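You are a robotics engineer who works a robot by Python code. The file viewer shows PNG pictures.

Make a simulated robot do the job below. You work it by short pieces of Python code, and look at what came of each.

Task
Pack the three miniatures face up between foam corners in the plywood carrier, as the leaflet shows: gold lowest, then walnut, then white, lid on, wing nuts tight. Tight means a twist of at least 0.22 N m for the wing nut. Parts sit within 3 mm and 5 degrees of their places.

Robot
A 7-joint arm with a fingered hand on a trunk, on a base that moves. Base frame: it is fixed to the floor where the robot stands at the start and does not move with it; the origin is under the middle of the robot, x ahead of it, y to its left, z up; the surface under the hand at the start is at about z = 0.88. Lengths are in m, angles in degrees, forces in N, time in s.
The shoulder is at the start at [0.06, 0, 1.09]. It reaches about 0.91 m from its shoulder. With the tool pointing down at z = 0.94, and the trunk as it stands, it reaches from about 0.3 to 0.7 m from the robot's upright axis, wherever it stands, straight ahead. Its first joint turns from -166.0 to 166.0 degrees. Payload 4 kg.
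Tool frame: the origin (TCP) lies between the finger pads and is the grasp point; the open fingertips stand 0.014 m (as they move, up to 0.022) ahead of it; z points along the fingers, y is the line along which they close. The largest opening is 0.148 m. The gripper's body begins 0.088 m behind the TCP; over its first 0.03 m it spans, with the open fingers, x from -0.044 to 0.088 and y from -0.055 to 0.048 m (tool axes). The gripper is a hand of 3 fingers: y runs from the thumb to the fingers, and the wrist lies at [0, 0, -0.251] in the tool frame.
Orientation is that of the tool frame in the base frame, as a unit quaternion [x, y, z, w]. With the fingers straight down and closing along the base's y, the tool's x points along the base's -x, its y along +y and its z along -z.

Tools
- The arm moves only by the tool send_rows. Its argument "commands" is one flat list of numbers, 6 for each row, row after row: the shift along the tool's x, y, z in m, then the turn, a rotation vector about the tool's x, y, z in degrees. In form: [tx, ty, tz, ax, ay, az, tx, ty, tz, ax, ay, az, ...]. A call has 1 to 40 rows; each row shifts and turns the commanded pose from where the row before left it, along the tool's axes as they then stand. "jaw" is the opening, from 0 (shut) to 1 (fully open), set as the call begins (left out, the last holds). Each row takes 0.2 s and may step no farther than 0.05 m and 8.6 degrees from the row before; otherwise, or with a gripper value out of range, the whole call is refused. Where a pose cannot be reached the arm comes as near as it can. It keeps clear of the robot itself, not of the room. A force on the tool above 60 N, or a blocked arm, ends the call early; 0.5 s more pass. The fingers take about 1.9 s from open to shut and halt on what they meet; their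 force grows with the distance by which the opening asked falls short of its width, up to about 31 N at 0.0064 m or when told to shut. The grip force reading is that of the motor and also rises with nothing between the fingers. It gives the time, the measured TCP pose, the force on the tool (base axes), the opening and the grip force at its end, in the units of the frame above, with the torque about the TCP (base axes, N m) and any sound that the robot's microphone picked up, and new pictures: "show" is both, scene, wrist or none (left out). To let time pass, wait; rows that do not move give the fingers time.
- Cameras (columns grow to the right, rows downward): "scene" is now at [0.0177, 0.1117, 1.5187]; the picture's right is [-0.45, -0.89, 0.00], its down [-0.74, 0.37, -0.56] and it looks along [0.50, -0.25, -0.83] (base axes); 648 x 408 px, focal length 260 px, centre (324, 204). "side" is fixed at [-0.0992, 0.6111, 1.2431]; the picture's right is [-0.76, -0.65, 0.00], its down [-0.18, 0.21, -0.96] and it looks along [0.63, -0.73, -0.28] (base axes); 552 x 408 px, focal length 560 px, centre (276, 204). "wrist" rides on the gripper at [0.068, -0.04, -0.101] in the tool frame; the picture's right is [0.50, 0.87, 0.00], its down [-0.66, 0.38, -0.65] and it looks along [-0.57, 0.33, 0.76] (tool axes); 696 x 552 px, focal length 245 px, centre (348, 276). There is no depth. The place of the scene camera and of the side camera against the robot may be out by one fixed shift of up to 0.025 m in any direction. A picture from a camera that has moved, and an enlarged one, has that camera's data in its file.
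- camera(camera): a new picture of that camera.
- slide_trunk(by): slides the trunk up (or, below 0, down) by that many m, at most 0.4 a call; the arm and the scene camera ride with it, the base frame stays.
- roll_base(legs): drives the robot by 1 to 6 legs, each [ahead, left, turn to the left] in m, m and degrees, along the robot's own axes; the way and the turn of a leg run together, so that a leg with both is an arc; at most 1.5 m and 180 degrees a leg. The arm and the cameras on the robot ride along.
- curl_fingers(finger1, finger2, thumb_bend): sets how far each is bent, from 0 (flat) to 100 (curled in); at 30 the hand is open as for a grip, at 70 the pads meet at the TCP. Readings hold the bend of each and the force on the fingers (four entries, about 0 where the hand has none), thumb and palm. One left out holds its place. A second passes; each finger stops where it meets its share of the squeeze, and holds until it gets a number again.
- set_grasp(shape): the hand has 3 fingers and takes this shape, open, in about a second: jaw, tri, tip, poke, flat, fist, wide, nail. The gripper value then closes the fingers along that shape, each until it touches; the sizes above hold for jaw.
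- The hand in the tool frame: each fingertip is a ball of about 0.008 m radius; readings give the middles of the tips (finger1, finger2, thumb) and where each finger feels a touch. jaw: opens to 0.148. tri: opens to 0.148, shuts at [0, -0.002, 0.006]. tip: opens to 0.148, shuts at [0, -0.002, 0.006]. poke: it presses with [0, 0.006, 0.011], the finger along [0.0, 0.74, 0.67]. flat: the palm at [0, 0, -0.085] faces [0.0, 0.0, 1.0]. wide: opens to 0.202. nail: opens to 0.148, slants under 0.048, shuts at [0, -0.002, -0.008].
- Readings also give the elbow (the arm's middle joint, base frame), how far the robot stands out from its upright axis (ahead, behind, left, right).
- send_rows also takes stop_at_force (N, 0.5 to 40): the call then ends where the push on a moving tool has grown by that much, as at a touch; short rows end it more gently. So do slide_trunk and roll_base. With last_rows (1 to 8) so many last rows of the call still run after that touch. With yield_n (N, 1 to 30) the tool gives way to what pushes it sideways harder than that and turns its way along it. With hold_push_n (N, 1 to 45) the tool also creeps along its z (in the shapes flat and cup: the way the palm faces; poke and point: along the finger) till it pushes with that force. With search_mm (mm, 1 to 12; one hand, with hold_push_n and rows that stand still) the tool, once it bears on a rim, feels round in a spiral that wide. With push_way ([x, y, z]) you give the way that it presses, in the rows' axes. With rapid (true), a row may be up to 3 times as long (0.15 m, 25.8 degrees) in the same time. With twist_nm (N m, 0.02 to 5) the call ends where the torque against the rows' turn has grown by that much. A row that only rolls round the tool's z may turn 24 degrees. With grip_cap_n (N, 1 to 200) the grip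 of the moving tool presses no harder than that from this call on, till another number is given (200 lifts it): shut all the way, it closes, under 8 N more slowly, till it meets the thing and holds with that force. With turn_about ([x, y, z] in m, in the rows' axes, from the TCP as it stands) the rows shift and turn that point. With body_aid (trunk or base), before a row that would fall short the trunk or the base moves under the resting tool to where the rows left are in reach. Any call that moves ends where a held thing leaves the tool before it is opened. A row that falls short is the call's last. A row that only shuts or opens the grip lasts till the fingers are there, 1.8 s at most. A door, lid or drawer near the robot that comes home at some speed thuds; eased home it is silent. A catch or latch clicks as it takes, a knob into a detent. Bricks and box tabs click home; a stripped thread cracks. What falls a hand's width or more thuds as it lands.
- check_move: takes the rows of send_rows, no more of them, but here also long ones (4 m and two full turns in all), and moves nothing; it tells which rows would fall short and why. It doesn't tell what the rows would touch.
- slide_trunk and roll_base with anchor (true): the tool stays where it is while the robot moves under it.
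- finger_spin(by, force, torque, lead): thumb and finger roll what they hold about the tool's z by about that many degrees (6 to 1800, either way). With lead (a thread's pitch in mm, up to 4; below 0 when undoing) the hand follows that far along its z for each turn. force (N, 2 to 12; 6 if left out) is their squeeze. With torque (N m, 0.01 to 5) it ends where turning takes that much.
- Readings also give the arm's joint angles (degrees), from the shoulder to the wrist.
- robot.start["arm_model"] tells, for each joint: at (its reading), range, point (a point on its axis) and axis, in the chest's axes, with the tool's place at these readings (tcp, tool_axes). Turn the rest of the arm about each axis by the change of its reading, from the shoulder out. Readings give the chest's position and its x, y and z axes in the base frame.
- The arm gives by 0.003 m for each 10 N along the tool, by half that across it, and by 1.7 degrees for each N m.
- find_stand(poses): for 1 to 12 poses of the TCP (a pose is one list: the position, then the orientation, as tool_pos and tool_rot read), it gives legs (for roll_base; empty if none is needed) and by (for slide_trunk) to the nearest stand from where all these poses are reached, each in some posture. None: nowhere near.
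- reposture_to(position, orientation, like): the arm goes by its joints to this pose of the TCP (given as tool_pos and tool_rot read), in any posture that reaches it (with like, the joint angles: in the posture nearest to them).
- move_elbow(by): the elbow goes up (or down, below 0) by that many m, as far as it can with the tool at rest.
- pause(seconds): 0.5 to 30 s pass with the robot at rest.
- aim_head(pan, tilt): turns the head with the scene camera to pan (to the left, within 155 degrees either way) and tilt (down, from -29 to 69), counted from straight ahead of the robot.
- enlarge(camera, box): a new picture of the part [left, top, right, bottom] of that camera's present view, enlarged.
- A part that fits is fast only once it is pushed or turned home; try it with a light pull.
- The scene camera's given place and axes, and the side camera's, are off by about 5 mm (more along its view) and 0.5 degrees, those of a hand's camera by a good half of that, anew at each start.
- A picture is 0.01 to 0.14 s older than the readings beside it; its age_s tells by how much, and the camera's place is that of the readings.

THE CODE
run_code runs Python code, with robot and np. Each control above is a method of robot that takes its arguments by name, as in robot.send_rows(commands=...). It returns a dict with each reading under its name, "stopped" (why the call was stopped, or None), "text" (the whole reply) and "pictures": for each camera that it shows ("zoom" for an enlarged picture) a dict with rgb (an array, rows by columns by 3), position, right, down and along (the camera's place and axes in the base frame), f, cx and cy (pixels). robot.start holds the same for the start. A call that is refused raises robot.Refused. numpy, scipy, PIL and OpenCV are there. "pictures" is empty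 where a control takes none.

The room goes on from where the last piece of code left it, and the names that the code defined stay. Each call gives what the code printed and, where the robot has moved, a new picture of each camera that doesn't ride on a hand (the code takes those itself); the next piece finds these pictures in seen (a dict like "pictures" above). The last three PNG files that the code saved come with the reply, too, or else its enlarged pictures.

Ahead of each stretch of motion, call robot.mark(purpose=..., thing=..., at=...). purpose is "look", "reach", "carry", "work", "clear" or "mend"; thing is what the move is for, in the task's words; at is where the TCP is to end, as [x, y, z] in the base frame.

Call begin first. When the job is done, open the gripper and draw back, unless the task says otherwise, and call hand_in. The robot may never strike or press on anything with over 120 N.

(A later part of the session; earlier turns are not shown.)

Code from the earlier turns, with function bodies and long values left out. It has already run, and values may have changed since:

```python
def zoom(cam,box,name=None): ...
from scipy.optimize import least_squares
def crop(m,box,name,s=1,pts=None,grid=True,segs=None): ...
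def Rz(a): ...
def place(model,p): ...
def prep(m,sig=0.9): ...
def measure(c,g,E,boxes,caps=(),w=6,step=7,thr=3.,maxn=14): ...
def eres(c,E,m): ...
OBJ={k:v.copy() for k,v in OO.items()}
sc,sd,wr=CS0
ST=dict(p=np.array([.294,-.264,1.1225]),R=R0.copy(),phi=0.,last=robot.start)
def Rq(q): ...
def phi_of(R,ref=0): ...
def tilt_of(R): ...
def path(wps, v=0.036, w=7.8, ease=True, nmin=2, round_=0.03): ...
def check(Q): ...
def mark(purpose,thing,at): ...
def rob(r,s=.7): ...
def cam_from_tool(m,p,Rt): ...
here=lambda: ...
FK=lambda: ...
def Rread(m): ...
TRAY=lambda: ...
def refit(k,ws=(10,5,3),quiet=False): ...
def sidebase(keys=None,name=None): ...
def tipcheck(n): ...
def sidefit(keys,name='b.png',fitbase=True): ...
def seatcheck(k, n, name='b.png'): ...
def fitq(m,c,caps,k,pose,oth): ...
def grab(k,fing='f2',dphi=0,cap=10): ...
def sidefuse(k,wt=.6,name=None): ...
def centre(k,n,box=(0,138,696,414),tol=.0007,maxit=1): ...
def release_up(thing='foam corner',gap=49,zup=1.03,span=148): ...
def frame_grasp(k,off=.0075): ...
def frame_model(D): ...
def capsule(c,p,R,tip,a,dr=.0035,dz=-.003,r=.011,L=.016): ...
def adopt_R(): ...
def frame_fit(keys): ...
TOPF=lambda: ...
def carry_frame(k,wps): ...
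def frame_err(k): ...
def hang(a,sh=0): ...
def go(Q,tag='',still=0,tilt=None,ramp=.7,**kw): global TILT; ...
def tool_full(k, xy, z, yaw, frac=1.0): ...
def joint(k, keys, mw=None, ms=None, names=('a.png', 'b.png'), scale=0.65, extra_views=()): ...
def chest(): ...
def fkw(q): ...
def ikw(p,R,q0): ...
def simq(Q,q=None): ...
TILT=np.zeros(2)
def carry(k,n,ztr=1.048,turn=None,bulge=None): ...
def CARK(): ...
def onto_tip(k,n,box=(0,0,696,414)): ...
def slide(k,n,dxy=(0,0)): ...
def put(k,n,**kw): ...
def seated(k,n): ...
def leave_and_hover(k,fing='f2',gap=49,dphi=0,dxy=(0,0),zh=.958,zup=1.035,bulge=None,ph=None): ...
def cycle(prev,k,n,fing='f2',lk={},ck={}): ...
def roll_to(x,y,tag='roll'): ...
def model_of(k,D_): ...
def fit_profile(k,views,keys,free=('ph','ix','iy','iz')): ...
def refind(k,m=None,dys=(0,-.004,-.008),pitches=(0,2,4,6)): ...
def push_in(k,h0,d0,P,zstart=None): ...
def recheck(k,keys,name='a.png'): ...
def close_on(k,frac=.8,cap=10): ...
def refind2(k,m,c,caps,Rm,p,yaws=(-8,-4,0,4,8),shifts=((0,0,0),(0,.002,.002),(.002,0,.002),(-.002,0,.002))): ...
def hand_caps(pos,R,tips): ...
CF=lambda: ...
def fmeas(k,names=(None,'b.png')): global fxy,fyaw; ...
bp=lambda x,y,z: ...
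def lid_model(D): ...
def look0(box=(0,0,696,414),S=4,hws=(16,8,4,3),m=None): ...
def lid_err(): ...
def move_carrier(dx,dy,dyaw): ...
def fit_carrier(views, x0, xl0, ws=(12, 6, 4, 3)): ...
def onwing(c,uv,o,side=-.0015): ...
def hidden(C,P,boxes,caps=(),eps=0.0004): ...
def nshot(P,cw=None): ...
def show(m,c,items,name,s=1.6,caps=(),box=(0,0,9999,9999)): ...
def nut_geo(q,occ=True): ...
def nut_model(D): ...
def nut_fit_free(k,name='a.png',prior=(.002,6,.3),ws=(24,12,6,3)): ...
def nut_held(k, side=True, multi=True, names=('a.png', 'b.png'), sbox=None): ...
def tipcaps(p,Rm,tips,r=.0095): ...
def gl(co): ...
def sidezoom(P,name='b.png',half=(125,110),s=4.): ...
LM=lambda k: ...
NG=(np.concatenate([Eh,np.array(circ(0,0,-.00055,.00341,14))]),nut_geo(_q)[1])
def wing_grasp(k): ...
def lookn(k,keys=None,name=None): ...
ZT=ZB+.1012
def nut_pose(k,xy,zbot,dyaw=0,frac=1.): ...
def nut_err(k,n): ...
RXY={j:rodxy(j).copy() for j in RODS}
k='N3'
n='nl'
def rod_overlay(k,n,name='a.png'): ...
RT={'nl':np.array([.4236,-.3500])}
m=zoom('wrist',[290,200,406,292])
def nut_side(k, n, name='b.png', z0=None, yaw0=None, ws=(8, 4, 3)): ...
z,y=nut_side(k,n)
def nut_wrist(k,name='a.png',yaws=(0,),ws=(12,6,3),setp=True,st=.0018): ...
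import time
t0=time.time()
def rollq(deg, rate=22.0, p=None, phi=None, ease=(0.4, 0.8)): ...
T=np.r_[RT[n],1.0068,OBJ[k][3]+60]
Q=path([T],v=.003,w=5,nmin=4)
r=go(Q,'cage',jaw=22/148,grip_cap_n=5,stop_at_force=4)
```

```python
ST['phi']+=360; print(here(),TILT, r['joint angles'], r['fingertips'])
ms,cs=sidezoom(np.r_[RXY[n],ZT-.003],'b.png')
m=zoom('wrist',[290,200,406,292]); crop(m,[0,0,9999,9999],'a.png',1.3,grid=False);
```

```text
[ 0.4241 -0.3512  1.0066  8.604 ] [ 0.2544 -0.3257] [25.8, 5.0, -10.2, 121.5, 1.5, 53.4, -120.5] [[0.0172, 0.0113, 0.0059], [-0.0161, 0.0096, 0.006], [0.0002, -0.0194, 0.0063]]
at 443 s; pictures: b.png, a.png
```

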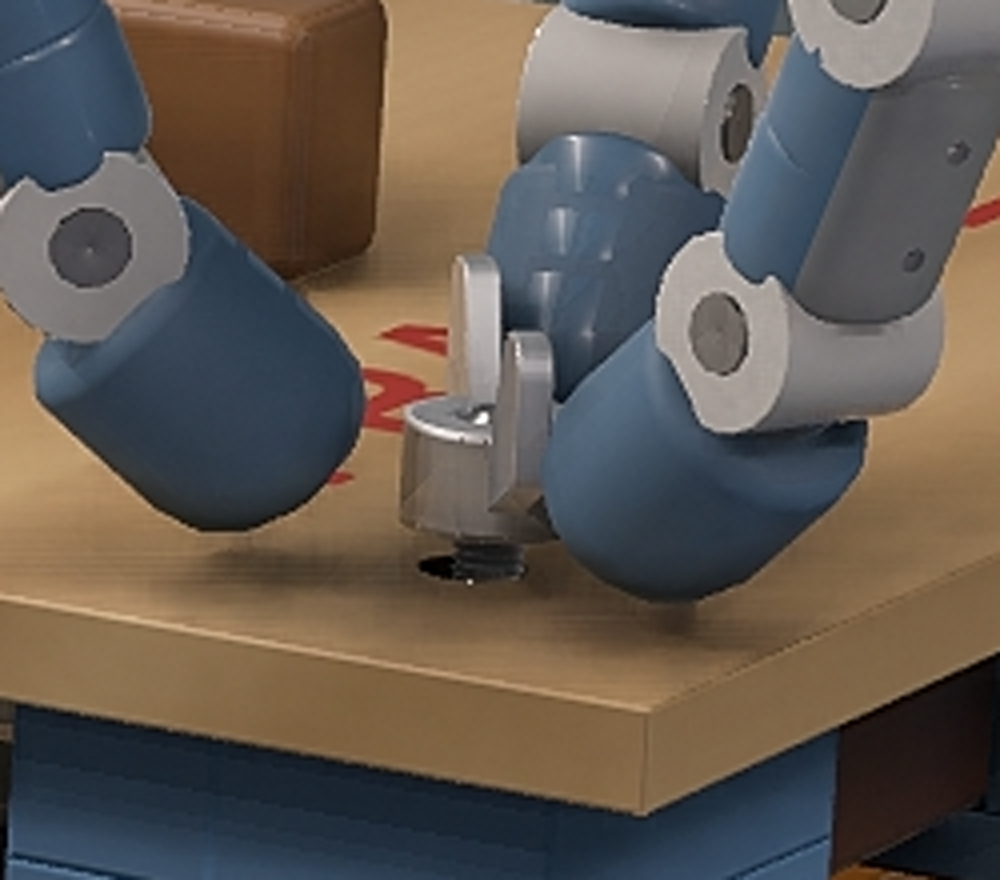

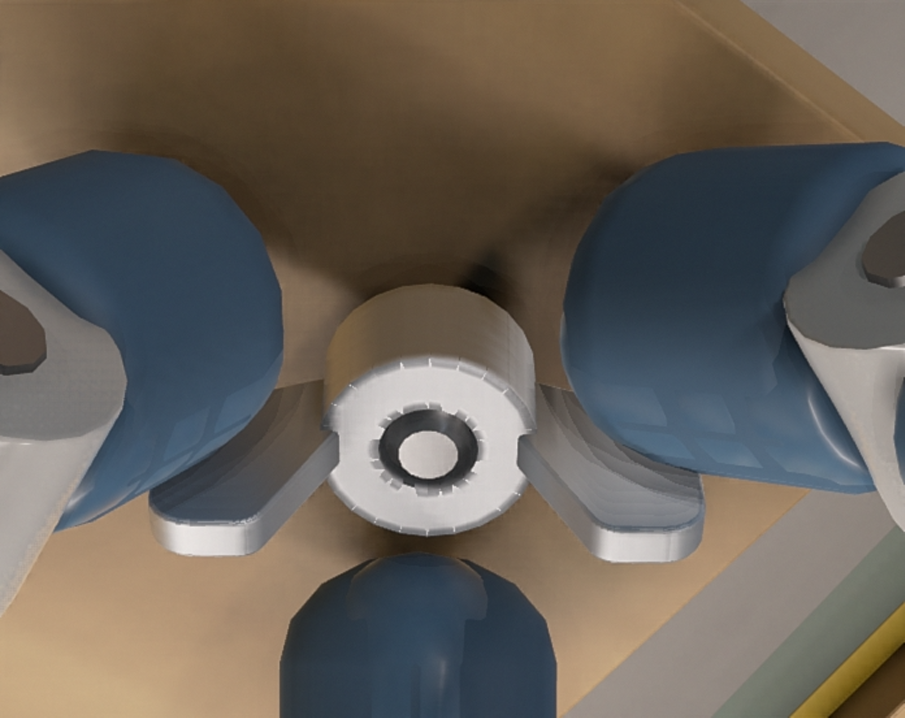

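```python
def turn(Q,tag='turn',**kw):
    ph0,q0=ST['phi'],ST['last']['joint angles'][6]; p0=ST['p'].copy()
    r=go(Q,tag,**kw)
    if r['stopped']:
        ST['R']=Rq(r['tool_rot']); ST['phi']=phi_of(ST['R'],ph0-(r['joint angles'][6]-q0)); globals()['TILT']=tilt_of(ST['R'])
    print('  phi %.1f q7 %.1f'%(ST['phi'],r['joint angles'][6]),r['fingertips'],r.get('touch'))
    return r
r=turn([here()]+rollq(280,rate=18),jaw=8/148,grip_cap_n=6,twist_nm=.1)
OBJ[k][3]=ST['phi']-60
z,y=nut_side(k,n,z0=OBJ[k][2]-.001)
m=zoom('wrist',[290,200,406,292]); crop(m,[0,0,9999,9999],'a.png',1.3,grid=False);
```

```text
turn t 447.6 pos [0.4243, -0.3512, 1.0063] d(mm) [ 0.2  0.  -0.3] phi -271.46/-271.40 tilt [ 0.16 -0.33] F [3.2, -0.7, -0.3] T [0.03, -0.03, 0.07] gap 0.014 gf 6.2 ff [6.1, 5.1, 0.0, 0.0, 2.5, 0.0]  
  phi -271.4 q7 157.8 [[0.0115, 0.0052, 0.0047], [-0.0124, 0.0066, 0.0055], [0.0, -0.0127, 0.0054]] [[0.0072, 0.0087, 0.0053], [-0.0067, 0.0053, 0.0068], [-0.0003, -0.0071, 0.0073]]
 side: n 21 inl 0.76 lat 0.06 gap to lid 3.13 yaw -326.8
at 448 s; pictures: scene, side, b.png, a.png
```

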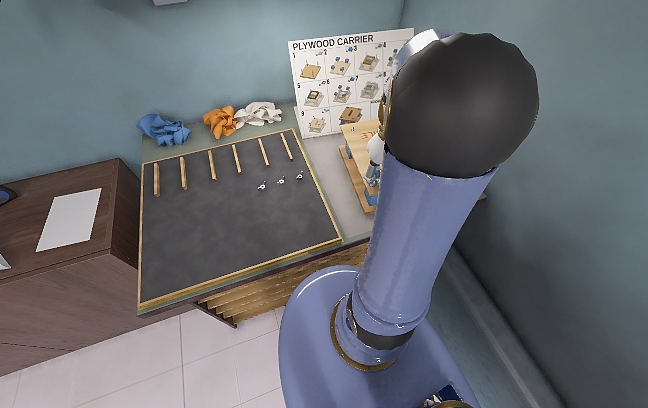

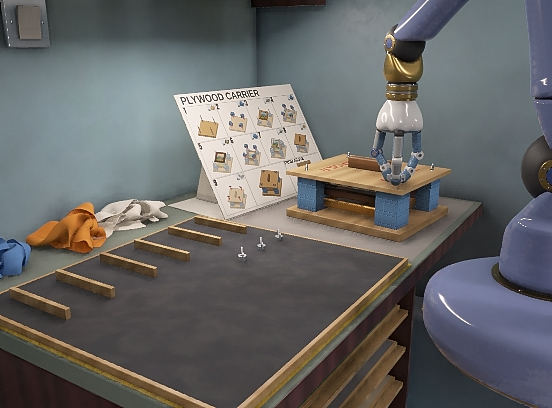

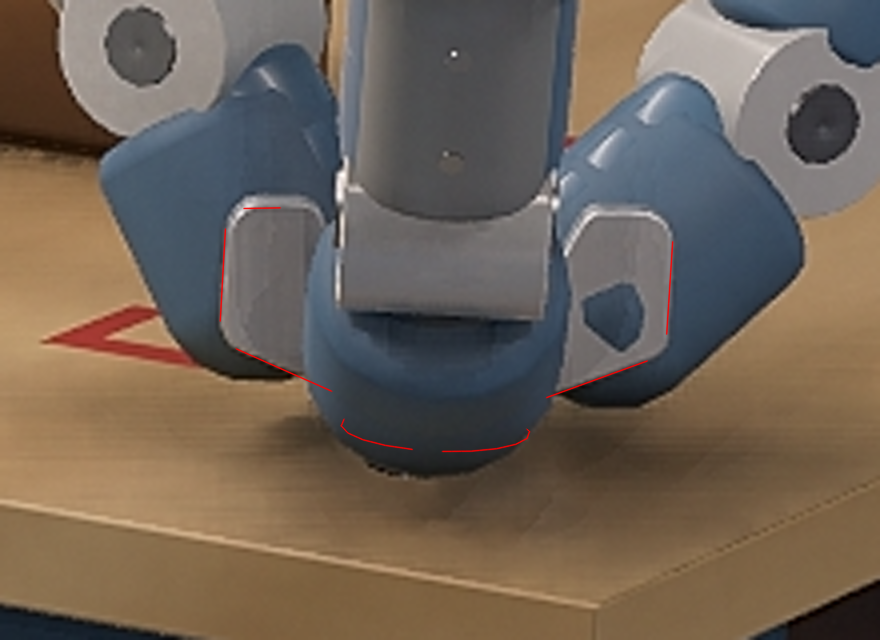

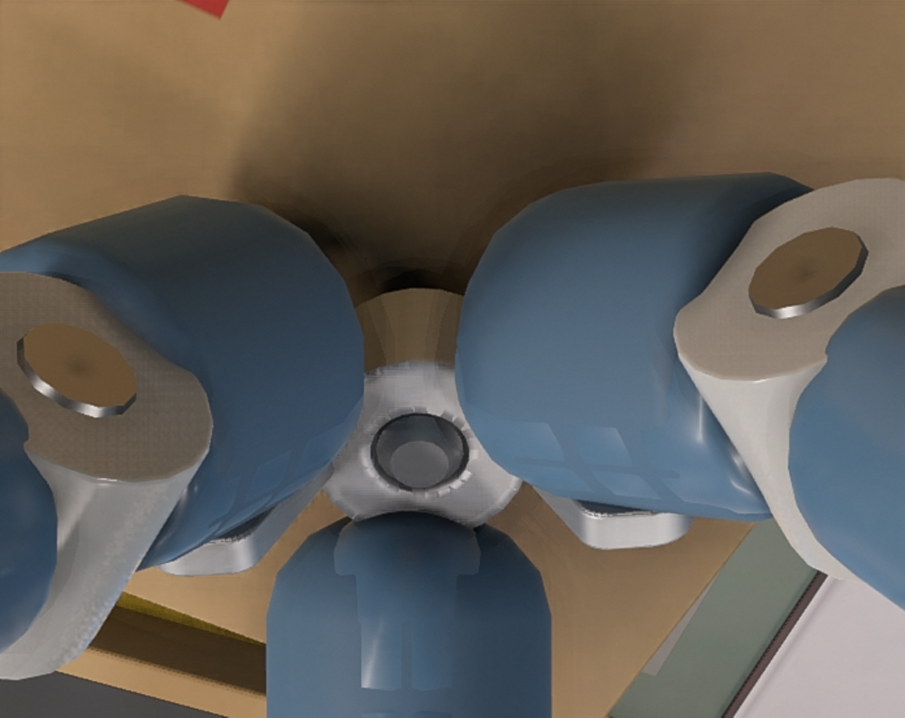

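```python
def unwind(deg,dp=(0,0,0),gap=48):
    p=ST['p']+np.array(dp); ph=ST['phi']
    Q=[here(),np.r_[p,ph+8]]+rollq(-(deg-8),rate=23.5,p=p,phi=ph+8,ease=(.7,))
    return turn(Q,'back',jaw=gap/148)
OBJ[k][2]=z; OBJ[k][3]=y
mark('work','wing nut',ST['p'])
r=unwind(304,(0,0,-.001))
z,y=nut_side(k,n); OBJ[k][2]=z; OBJ[k][3]=y
nut_wrist(k,setp=False)
```

```text
back t 452.3 pos [0.4237, -0.3511, 1.0042] d(mm) [-0.4  0.1 -1.4] phi 32.88/32.60 tilt [ 0.06 -0.22] F [-0.2, 0.8, 0.6] T [0.01, 0.0, 0.03] gap 0.0493 gf 0.0 ff [0.0, 0.0, 0.0, 0.0, 0.0, 0.0]  
  phi 32.6 q7 -144.4 [[0.0276, 0.0162, 0.0065], [-0.0263, 0.016, 0.0058], [-0.0002, -0.0321, 0.0056]] None
 side: n 62 inl 0.63 lat -0.16 gap to lid 3.42 yaw -331.3
 wrist: inl 96 / 178 tool vs read [0.2  0.85 0.1 ] tool off nut [ 0.3  -0.25  4.18] yaw -325.8
at 452 s; pictures: scene, side, b.png, a.png
```

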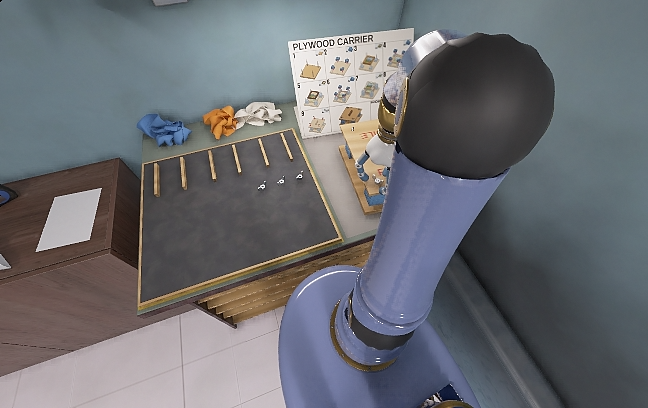

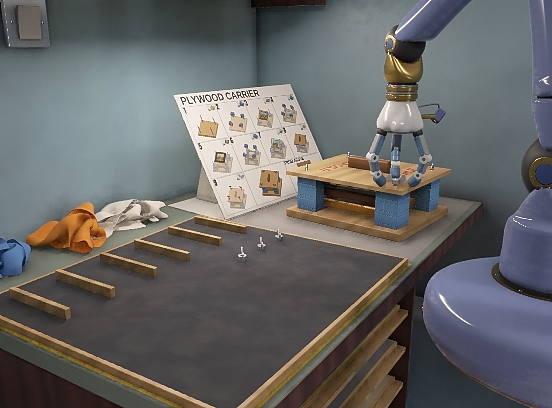

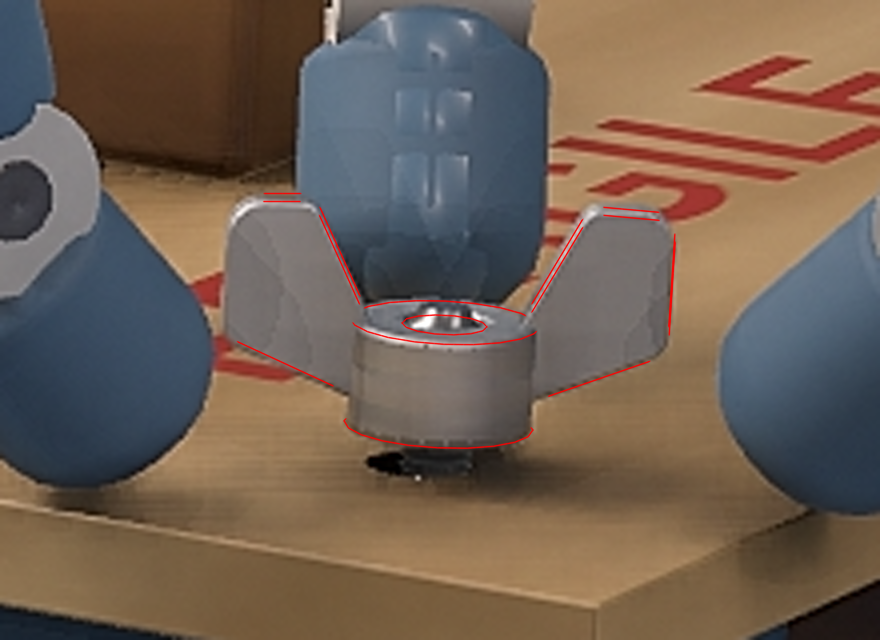

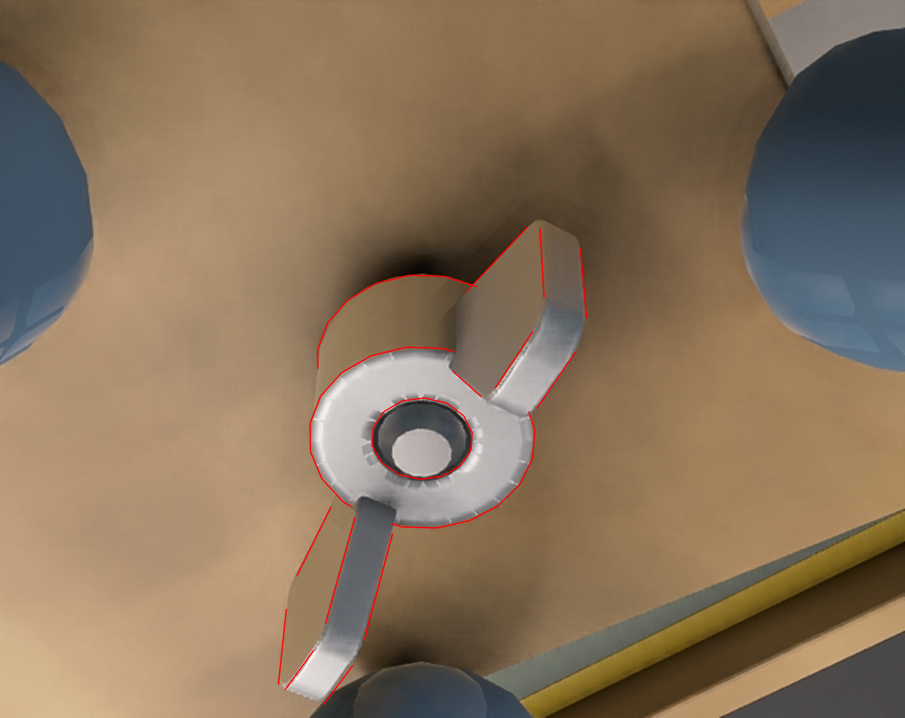

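```python
def stroke(deg,rate=23.,cap=8,tw=.12):
    r=turn([here()]+rollq(deg,rate=rate,ease=(.5,)),'stroke',jaw=10/148,grip_cap_n=cap,twist_nm=tw)
    return r
def cycle(k,n,deg=300,dz=0.,back=300,**kw):
    ph0=ST['phi']; r=stroke(deg,**kw); d=ph0-ST['phi']; OBJ[k][3]-=d; OBJ[k][2]-=d/360*.001; TURNED[k]=TURNED.get(k,0)+d
    if r['stopped']: return r
    r=unwind(back,(0,0,dz))
    z,y=nut_side(k,n); OBJ[k][2]=z
    nut_wrist(k,setp=False); print(' turned',TURNED[k])
    return r
TURNED={'N3':291.}
r=cycle(k,n)
if not r['stopped']: r=cycle(k,n)
```

```text
stroke t 456.9 pos [0.4238, -0.3516, 1.0058] d(mm) [-0.3 -0.4  0.2] phi -267.57/-267.40 tilt [ 0.09 -0.4 ] F [-2.7, 0.2, 1.0] T [0.05, -0.02, 0.04] gap 0.0152 gf 5.1 ff [1.1, 6.4, 0.0, 0.0, 3.5, 0.1]  
  phi -267.4 q7 153.7 [[0.0106, 0.0069, 0.0049], [-0.0112, 0.0079, 0.0051], [0.0, -0.0117, 0.0054]] [[0.0078, 0.0028, 0.0064], [-0.0094, 0.0014, 0.0062], [-0.0011, -0.0082, 0.0084]]
back t 461.9 pos [0.4252, -0.3508, 1.0057] d(mm) [1.1 0.4 0.1] phi 32.88/32.60 tilt [ 0.21 -0.3 ] F [0.4, 0.6, 0.2] T [0.02, -0.03, 0.0] gap 0.0477 gf 0.1 ff [0.0, 0.0, 0.0, 0.0, 0.0, 0.1]  
  phi 32.6 q7 -144.7 [[0.0268, 0.016, 0.006], [-0.0272, 0.0165, 0.0048], [-0.0001, -0.032, 0.0066]] None
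 side: n 51 inl 0.78 lat -0.14 gap to lid 2.67 yaw -622.6
 wrist: inl 141 / 180 tool vs read [-1.6   0.11  0.05] tool off nut [-0.   -0.69  6.38] yaw -622.9
 turned 591.0
stroke t 466.2 pos [0.4242, -0.3491, 1.006] d(mm) [0.1 2.1 0.4] phi -267.41/-267.40 tilt [ 0.17 -0.32] F [0.5, 2.8, 3.2] T [0.03, 0.03, 0.03] gap 0.0134 gf 5.2 ff [5.5, 4.4, 0.0, 0.1, 4.5, 0.0]  
  phi -267.4 q7 154.0 [[0.011, 0.0048, 0.0037], [-0.0108, 0.0044, 0.004], [0.0, -0.0118, 0.005]] [[0.0073, 0.0049, 0.0092], [-0.0054, 0.0046, 0.0068], [0.0055, -0.0086, 0.0048]]
back t 472.0 pos [0.4232, -0.3502, 1.005] d(mm) [-0.9  1.  -0.6] phi 32.63/32.60 tilt [ 0.38 -0.49] F [-0.5, -0.4, -0.1] T [-0.01, -0.03, -0.01] gap 0.048 gf 0.1 ff [0.0, 0.0, 0.0, 0.0, 0.0, 0.0]  
  phi 32.6 q7 -144.9 [[0.0279, 0.0164, 0.0059], [-0.0277, 0.0167, 0.0057], [0.0002, -0.0324, 0.0065]] None
 side: n 57 inl 0.75 lat -0.21 gap to lid 2.07 yaw -929.8
 wrist: inl 119 / 198 tool vs read [-0.04 -0.52  0.05] tool off nut [-0.44 -0.72  6.28] yaw -928.6
 turned 891.0
at 472 s; pictures: scene, side, b.png, a.png
```

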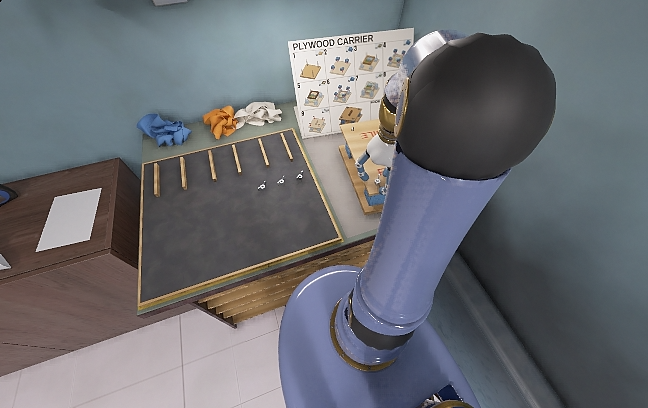

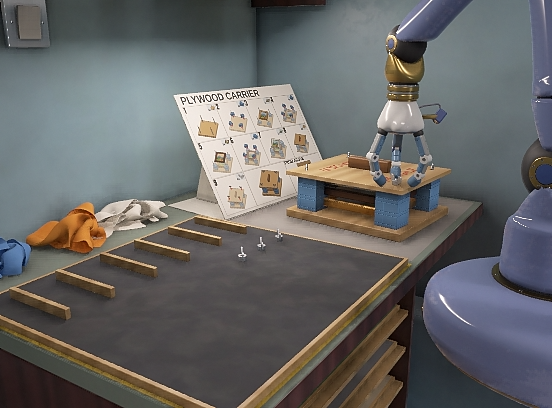

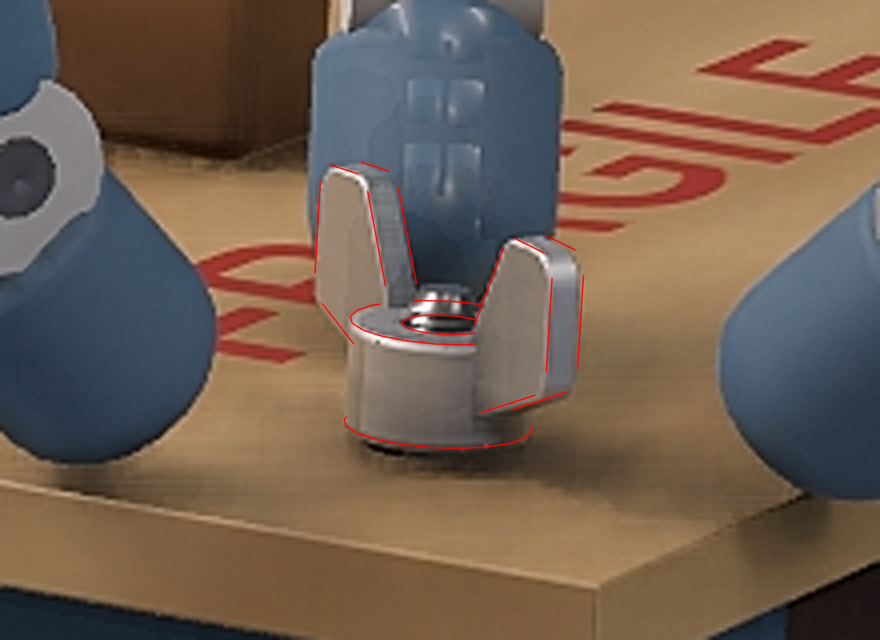

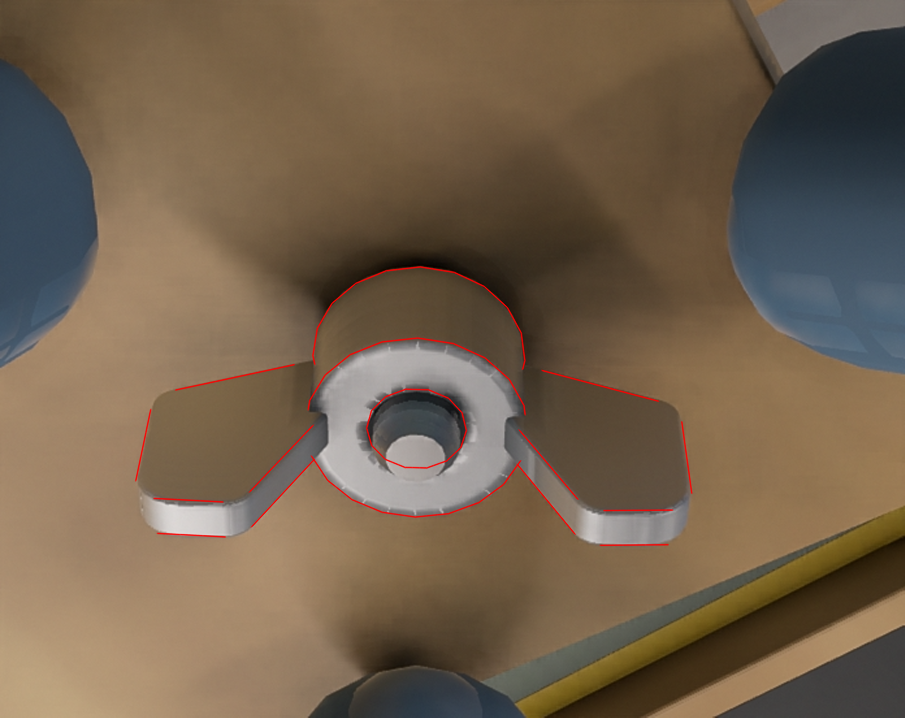

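```python
r=cycle(k,n,dz=-.0012)
if not r['stopped']: r=cycle(k,n,dz=-.0008,rate=20)
```

```text
stroke t 476.4 pos [0.4244, -0.3526, 1.0063] d(mm) [ 0.3 -1.4  0.7] phi -267.57/-267.40 tilt [ 0.42 -0.56] F [3.4, -1.1, 1.0] T [0.03, -0.01, -0.02] gap 0.0108 gf 4.9 ff [5.5, 4.7, 0.1, 0.0, 2.2, 0.0]  
  phi -267.4 q7 153.6 [[0.0104, 0.005, 0.0045], [-0.0112, 0.0065, 0.0049], [-0.0001, -0.0111, 0.0048]] [[0.0055, 0.007, 0.0061], [-0.0073, 0.0053, 0.0094], [-0.0007, -0.0058, 0.0092]]
back t 481.2 pos [0.4232, -0.3506, 1.0044] d(mm) [-0.9  0.6  0. ] phi 32.77/32.60 tilt [ 0.27 -0.52] F [-0.3, 0.1, 0.1] T [0.04, 0.0, 0.02] gap 0.0482 gf 0.0 ff [0.0, 0.0, 0.0, 0.0, 0.0, 0.1]  
  phi 32.6 q7 -144.6 [[0.0274, 0.0152, 0.005], [-0.0275, 0.0157, 0.006], [0.0, -0.0315, 0.006]] None
 side: n 63 inl 0.78 lat -0.30 gap to lid 1.16 yaw -1227.5
 wrist: inl 90 / 154 tool vs read [0.91 0.58 0.06] tool off nut [ 0.51 -0.02  6.6 ] yaw -1221.4
 turned 1191.0
stroke t 485.9 pos [0.4226, -0.3517, 1.0053] d(mm) [-1.5 -0.5  0.9] phi -267.57/-267.40 tilt [ 0.09 -0.57] F [-2.3, -2.9, 0.4] T [-0.03, -0.01, 0.05] gap 0.0102 gf 0.7 ff [0.2, 2.9, 0.1, 0.0, 1.0, 0.0]  
  phi -267.4 q7 153.9 [[0.0092, 0.0058, 0.0052], [-0.0072, 0.009, 0.0054], [0.0, -0.0122, 0.0049]] [None, [-0.0142, 0.0073, 0.0088], [0.0013, -0.0087, 0.0087]]
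back t 490.2 pos [0.4237, -0.3516, 1.003] d(mm) [-0.4 -0.4 -0.6] phi 32.52/32.60 tilt [ 0.24 -0.41] F [0.1, -0.1, 0.3] T [-0.02, -0.01, 0.01] gap 0.0481 gf 0.1 ff [0.0, 0.0, 0.0, 0.0, 0.0, 0.0]  
  phi 32.6 q7 -144.4 [[0.0285, 0.0172, 0.0061], [-0.0281, 0.0162, 0.0067], [0.0, -0.0319, 0.006]] None
 side: n 39 inl 0.54 lat -0.01 gap to lid 0.52 yaw -1520.6
 wrist: inl 64 / 102 tool vs read [-0.17  1.33  0.03] tool off nut [-0.07 -0.27  5.82] yaw -1524.3
 turned 1491.0
at 490 s; pictures: scene, side, b.png, a.png
```

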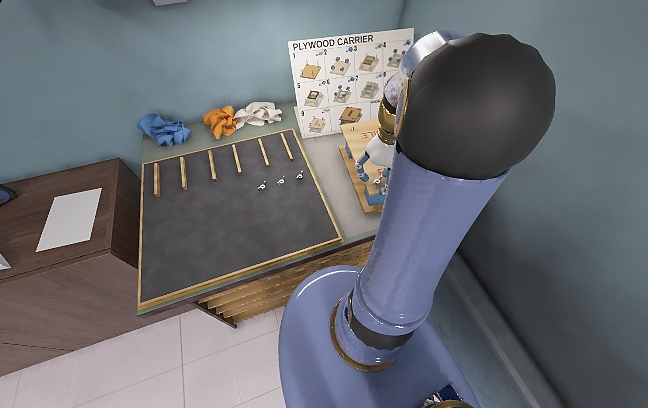

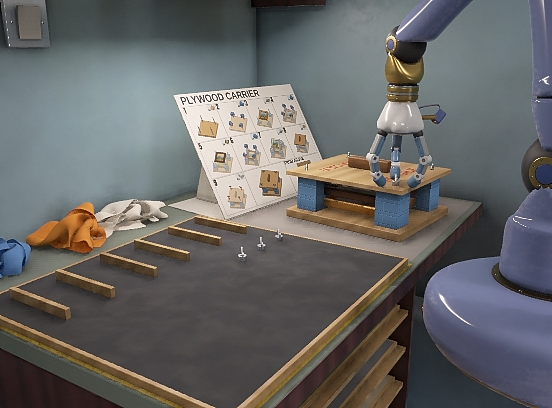

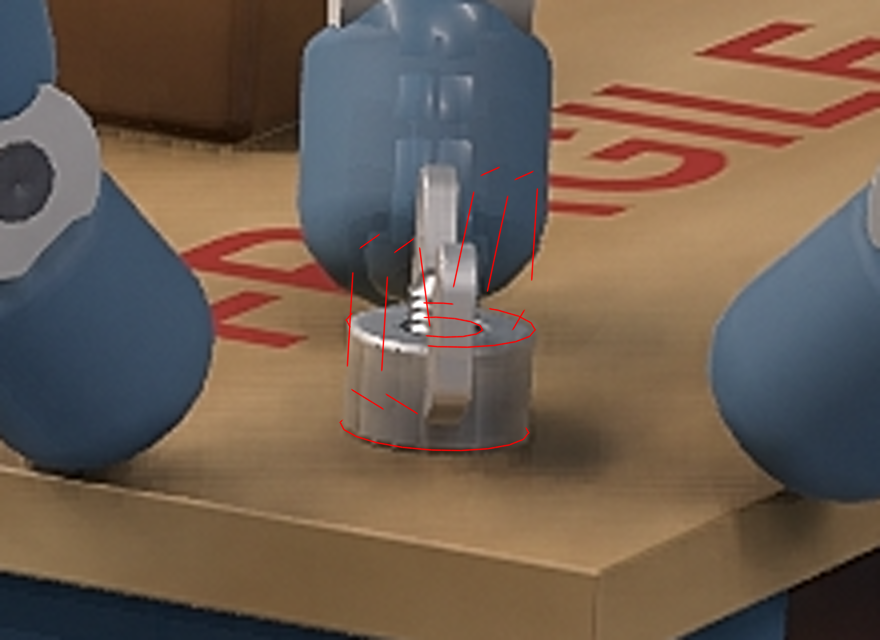

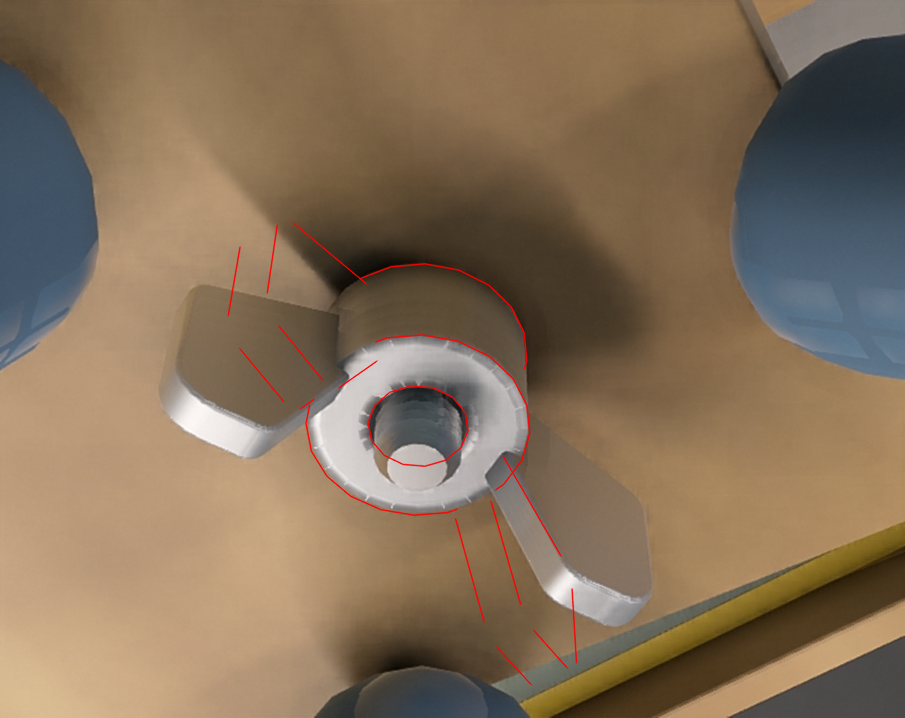

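```python
OBJ[k][3]=-1496.4
nut_wrist(k,setp=False); z,y=nut_side(k,n); OBJ[k][2]=z
print(OBJ[k], (-(OBJ[k][3]-ST['phi'])+90)%180-90)
```

```text
wrist: inl 101 / 200 tool vs read [-0.1   1.33  0.17] tool off nut [-0.   -0.27  5.96] yaw -1498.4
 side: n 54 inl 0.50 lat 0.03 gap to lid 0.28 yaw -1498.1
[    0.4236    -0.35       0.997  -1498.3813] -89.0146637605203
at 490 s; pictures: a.png, b.png
```

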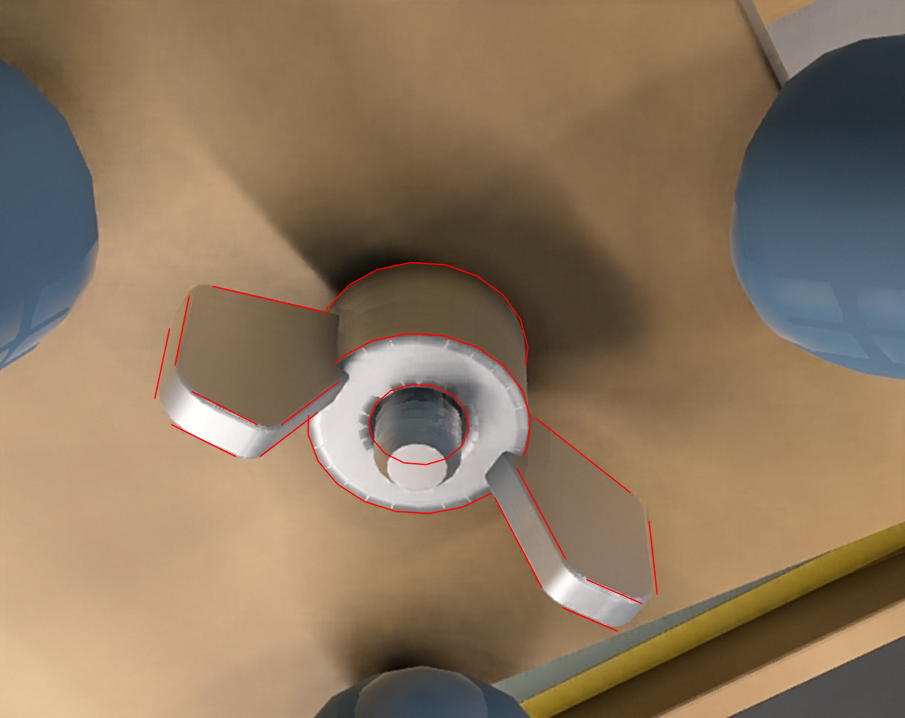

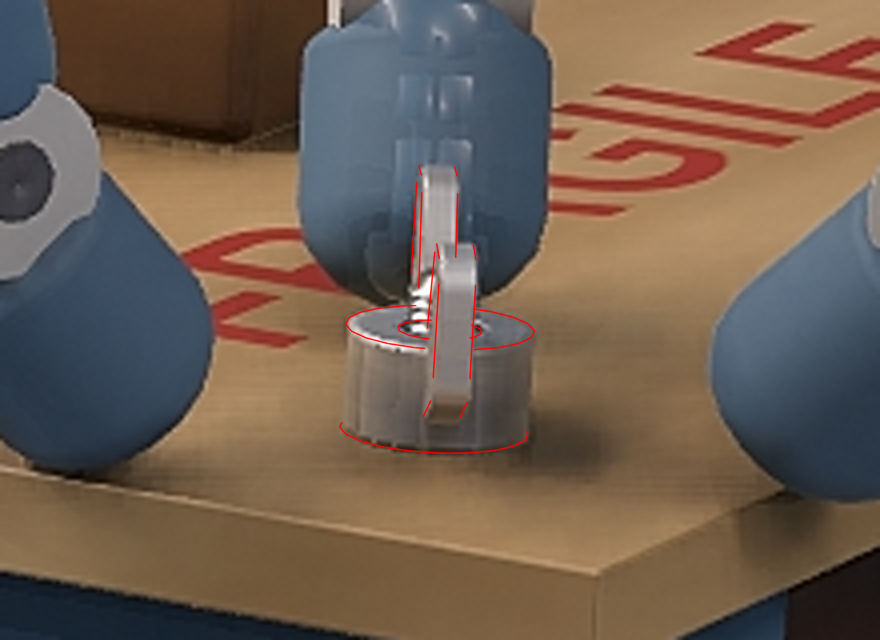

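```python
print([l for l in ST['last']['text'].split('\n') if 'allow' in l], robot.start['arm_model']['joints'][6] if 'joints' in robot.start['arm_model'] else robot.start['arm_model'])
Q=rollq(-25,rate=8.5,ease=()); print(check(Q))
if 'every row' in check(Q):
    r=turn(Q,'set')
    r=turn([here()]*3,'grip',jaw=8/148,grip_cap_n=20)
    ms,cs=sidezoom(np.r_[RXY[n],ZT-.003],'b.png')
    m=zoom('wrist',[290,200,406,292]); crop(m,[0,0,9999,9999],'a.png',1.3,grid=False);
```

```text
["joints allow a turn about the tool's z of: [320.0, -30.0]"] {'at': [-53.73, -32.21, -75.71, 106.69, -31.34, 83.28, -105.44], 'range': [[-164.0, 164.0], [-84.0, 118.0], [-147.0, 147.0], [2.0, 147.0], [-164.0, 164.0], [-115.0, 115.0], [-172.0, 172.0]], 'point': [[0.06, 0.0, -0.1617], [0.06, 0.0, 0.0002], [0.0282, -0.0434, 0.0856], [-0.0131, -0.1594, 0.2898], [0.0845, -0.206, 0.3087], [0.295, -0.2642, 0.283], [0.295, -0.2642, 0.213]], 'axis': [[0.0, 0.0, -1.0], [-0.8062, 0.5916, 0.0], [-0.3153, -0.4297, 0.8461], [0.286, 0.8071, 0.5165], [0.9573, -0.2644, -0.117], [0.2662, 0.9639, -0.0001], [0.0, -0.0001, -1.0]], 'slides': [False, False, False, False, False, False, False], 'tcp': [0.295, -0.2642, 0.0323], 'tool_axes': [[-1.0, 0.0001, 0.0], [0.0001, 1.0, -0.0001], [0.0, -0.0001, -1.0]]}
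Traceback (most recent call last):
  File "code172", line 2, in <module>
    Q=rollq(-25,rate=8.5,ease=()); print(check(Q))
                                         ~~~~~^^^
  File "code18", line 44, in check
    out=robot.check_move(commands=rows_between([(q[:3],Rcmd(q[3])) for q in Q[::max(1,int(np.ceil(len(Q)/39)))].tolist()+[Q[-1]]],ST['p'],ST['R']))['text'].split('\n')[0]
                                                                            ^^^^^^^^^^^^^^^^^^^^^^^^^^^^^^^^^^^^^^^^^^
AttributeError: 'list' object has no attribute 'tolist'
at 490 s; pictures: none, as the robot has not moved
```

```python
Q=np.array(rollq(-25,rate=8.5,ease=())); print(check(Q))
if 'every row' in check(Q):
    r=turn(Q,'set')
    r=turn([here()]*3,'grip',jaw=8/148,grip_cap_n=20)
    ms,cs=sidezoom(np.r_[RXY[n],ZT-.003],'b.png')
    m=zoom('wrist',[290,200,406,292]); crop(m,[0,0,9999,9999],'a.png',1.3,grid=False);
```

```text
every row is in reach
set t 491.2 pos [0.4239, -0.3513, 1.0032] d(mm) [-0.2 -0.1 -0.4] phi 57.39/57.60 tilt [ 0.37 -0.19] F [0.3, 1.1, 1.2] T [-0.04, -0.02, 0.02] gap 0.0481 gf 0.0 ff [0.0, 0.0, 0.0, 0.1, 0.0, 0.0]  
  phi 57.6 q7 -169.1 [[0.0285, 0.0172, 0.0061], [-0.0281, 0.0162, 0.0067], [0.0, -0.0319, 0.006]] None
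grip t 492.8 pos [0.4235, -0.3495, 1.0049] d(mm) [-0.6  1.7  1.3] phi 57.39/57.60 tilt [ 0.37 -0.19] F [1.1, 4.0, 2.6] T [0.03, -0.01, 0.05] gap 0.0148 gf 19.8 ff [17.7, 14.2, 0.1, 0.0, 12.0, 0.0]  
  phi 57.6 q7 -169.0 [[0.0088, 0.006, 0.0025], [-0.009, 0.0017, 0.0015], [0.0001, -0.0076, 0.0025]] [[0.0062, 0.0041, 0.0107], [-0.0049, 0.0021, 0.0101], [0.003, -0.0083, 0.0114]]
at 493 s; pictures: scene, side, b.png, a.png
```

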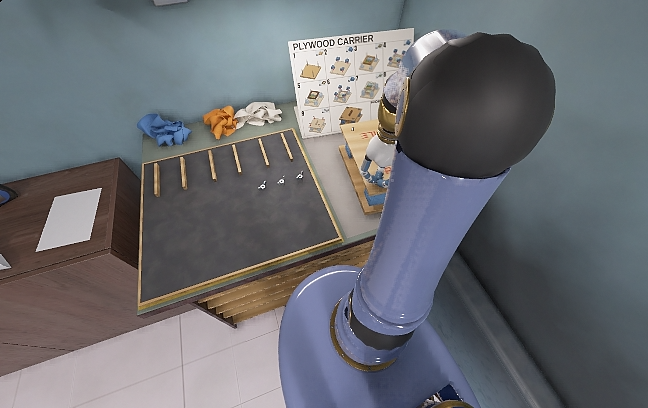

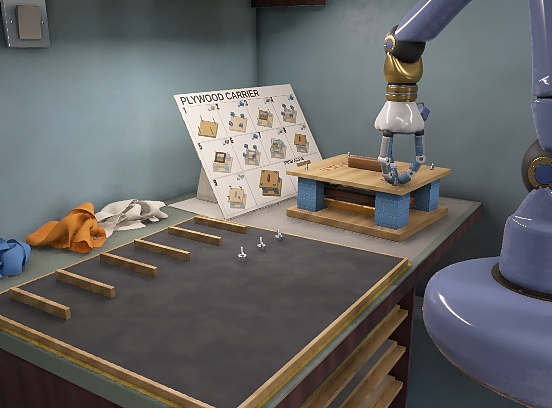

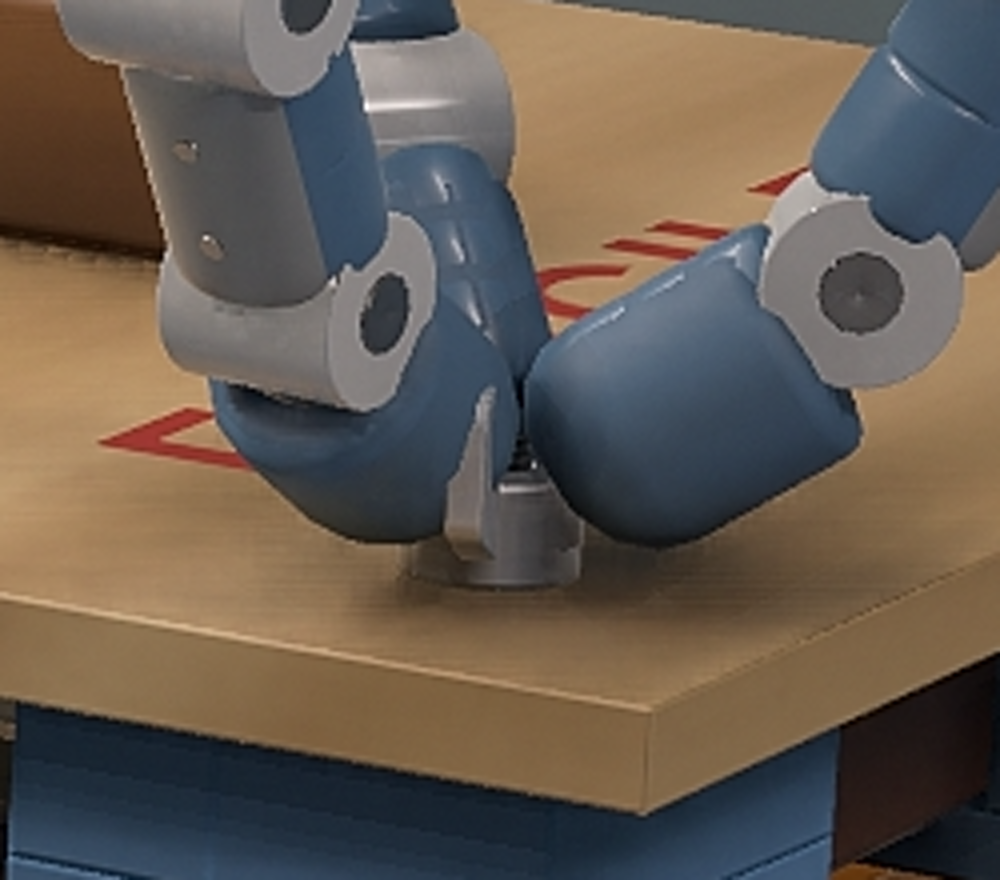

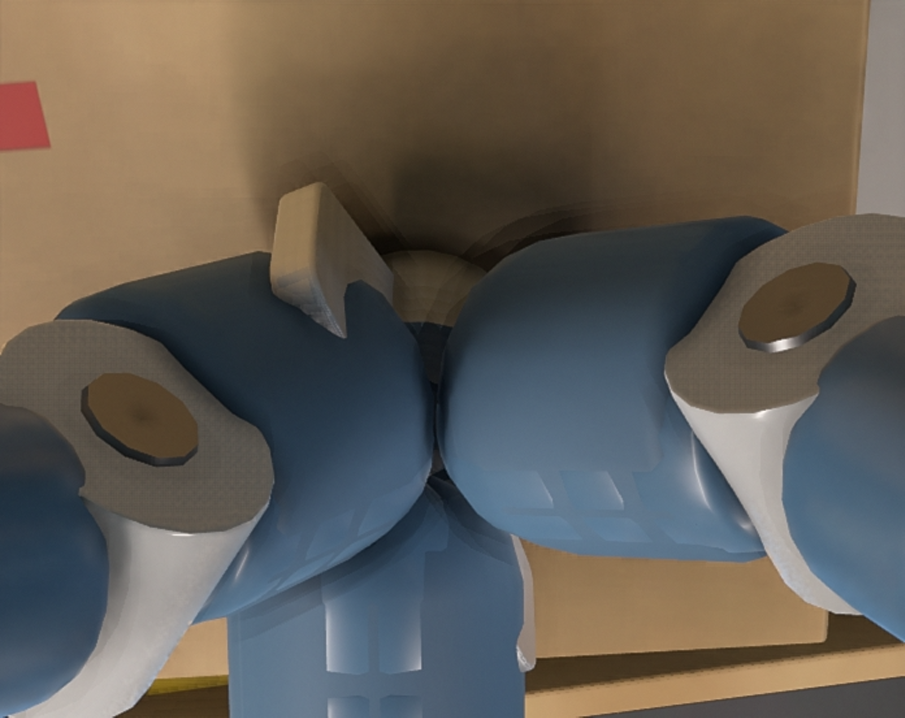

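```python
r=turn([here()],'open',jaw=38.5/148,grip_cap_n=30)
nut_wrist(k,setp=False); z,y=nut_side(k,n)
al=lambda k:(-(OBJ[k][3]-ST['phi'])+90)%180-90
print('alpha',al(k), r['bend'] if 'bend' in r else None)
```

```text
open t 494.4 pos [0.4235, -0.3497, 1.0047] d(mm) [-0.6  1.5  1.1] phi 57.23/57.60 tilt [ 0.37 -0.19] F [0.3, -0.5, 1.2] T [-0.01, -0.01, 0.01] gap 0.0408 gf 0.1 ff [0.0, 0.0, 0.0, 0.0, 0.0, 0.0]  
  phi 57.6 q7 -168.7 [[0.0241, 0.0147, 0.0056], [-0.0243, 0.0154, 0.0061], [0.0, -0.028, 0.0062]] None
 wrist: inl 127 / 169 tool vs read [0.09 0.26 0.03] tool off nut [-0.01  0.56  7.75] yaw -1509.0
 side: n 37 inl 0.59 lat -0.10 gap to lid 0.14 yaw -1508.8
alpha -53.41317248827045 [60.0, 59.0, 59.0]
at 495 s; pictures: scene, side, a.png, b.png
```

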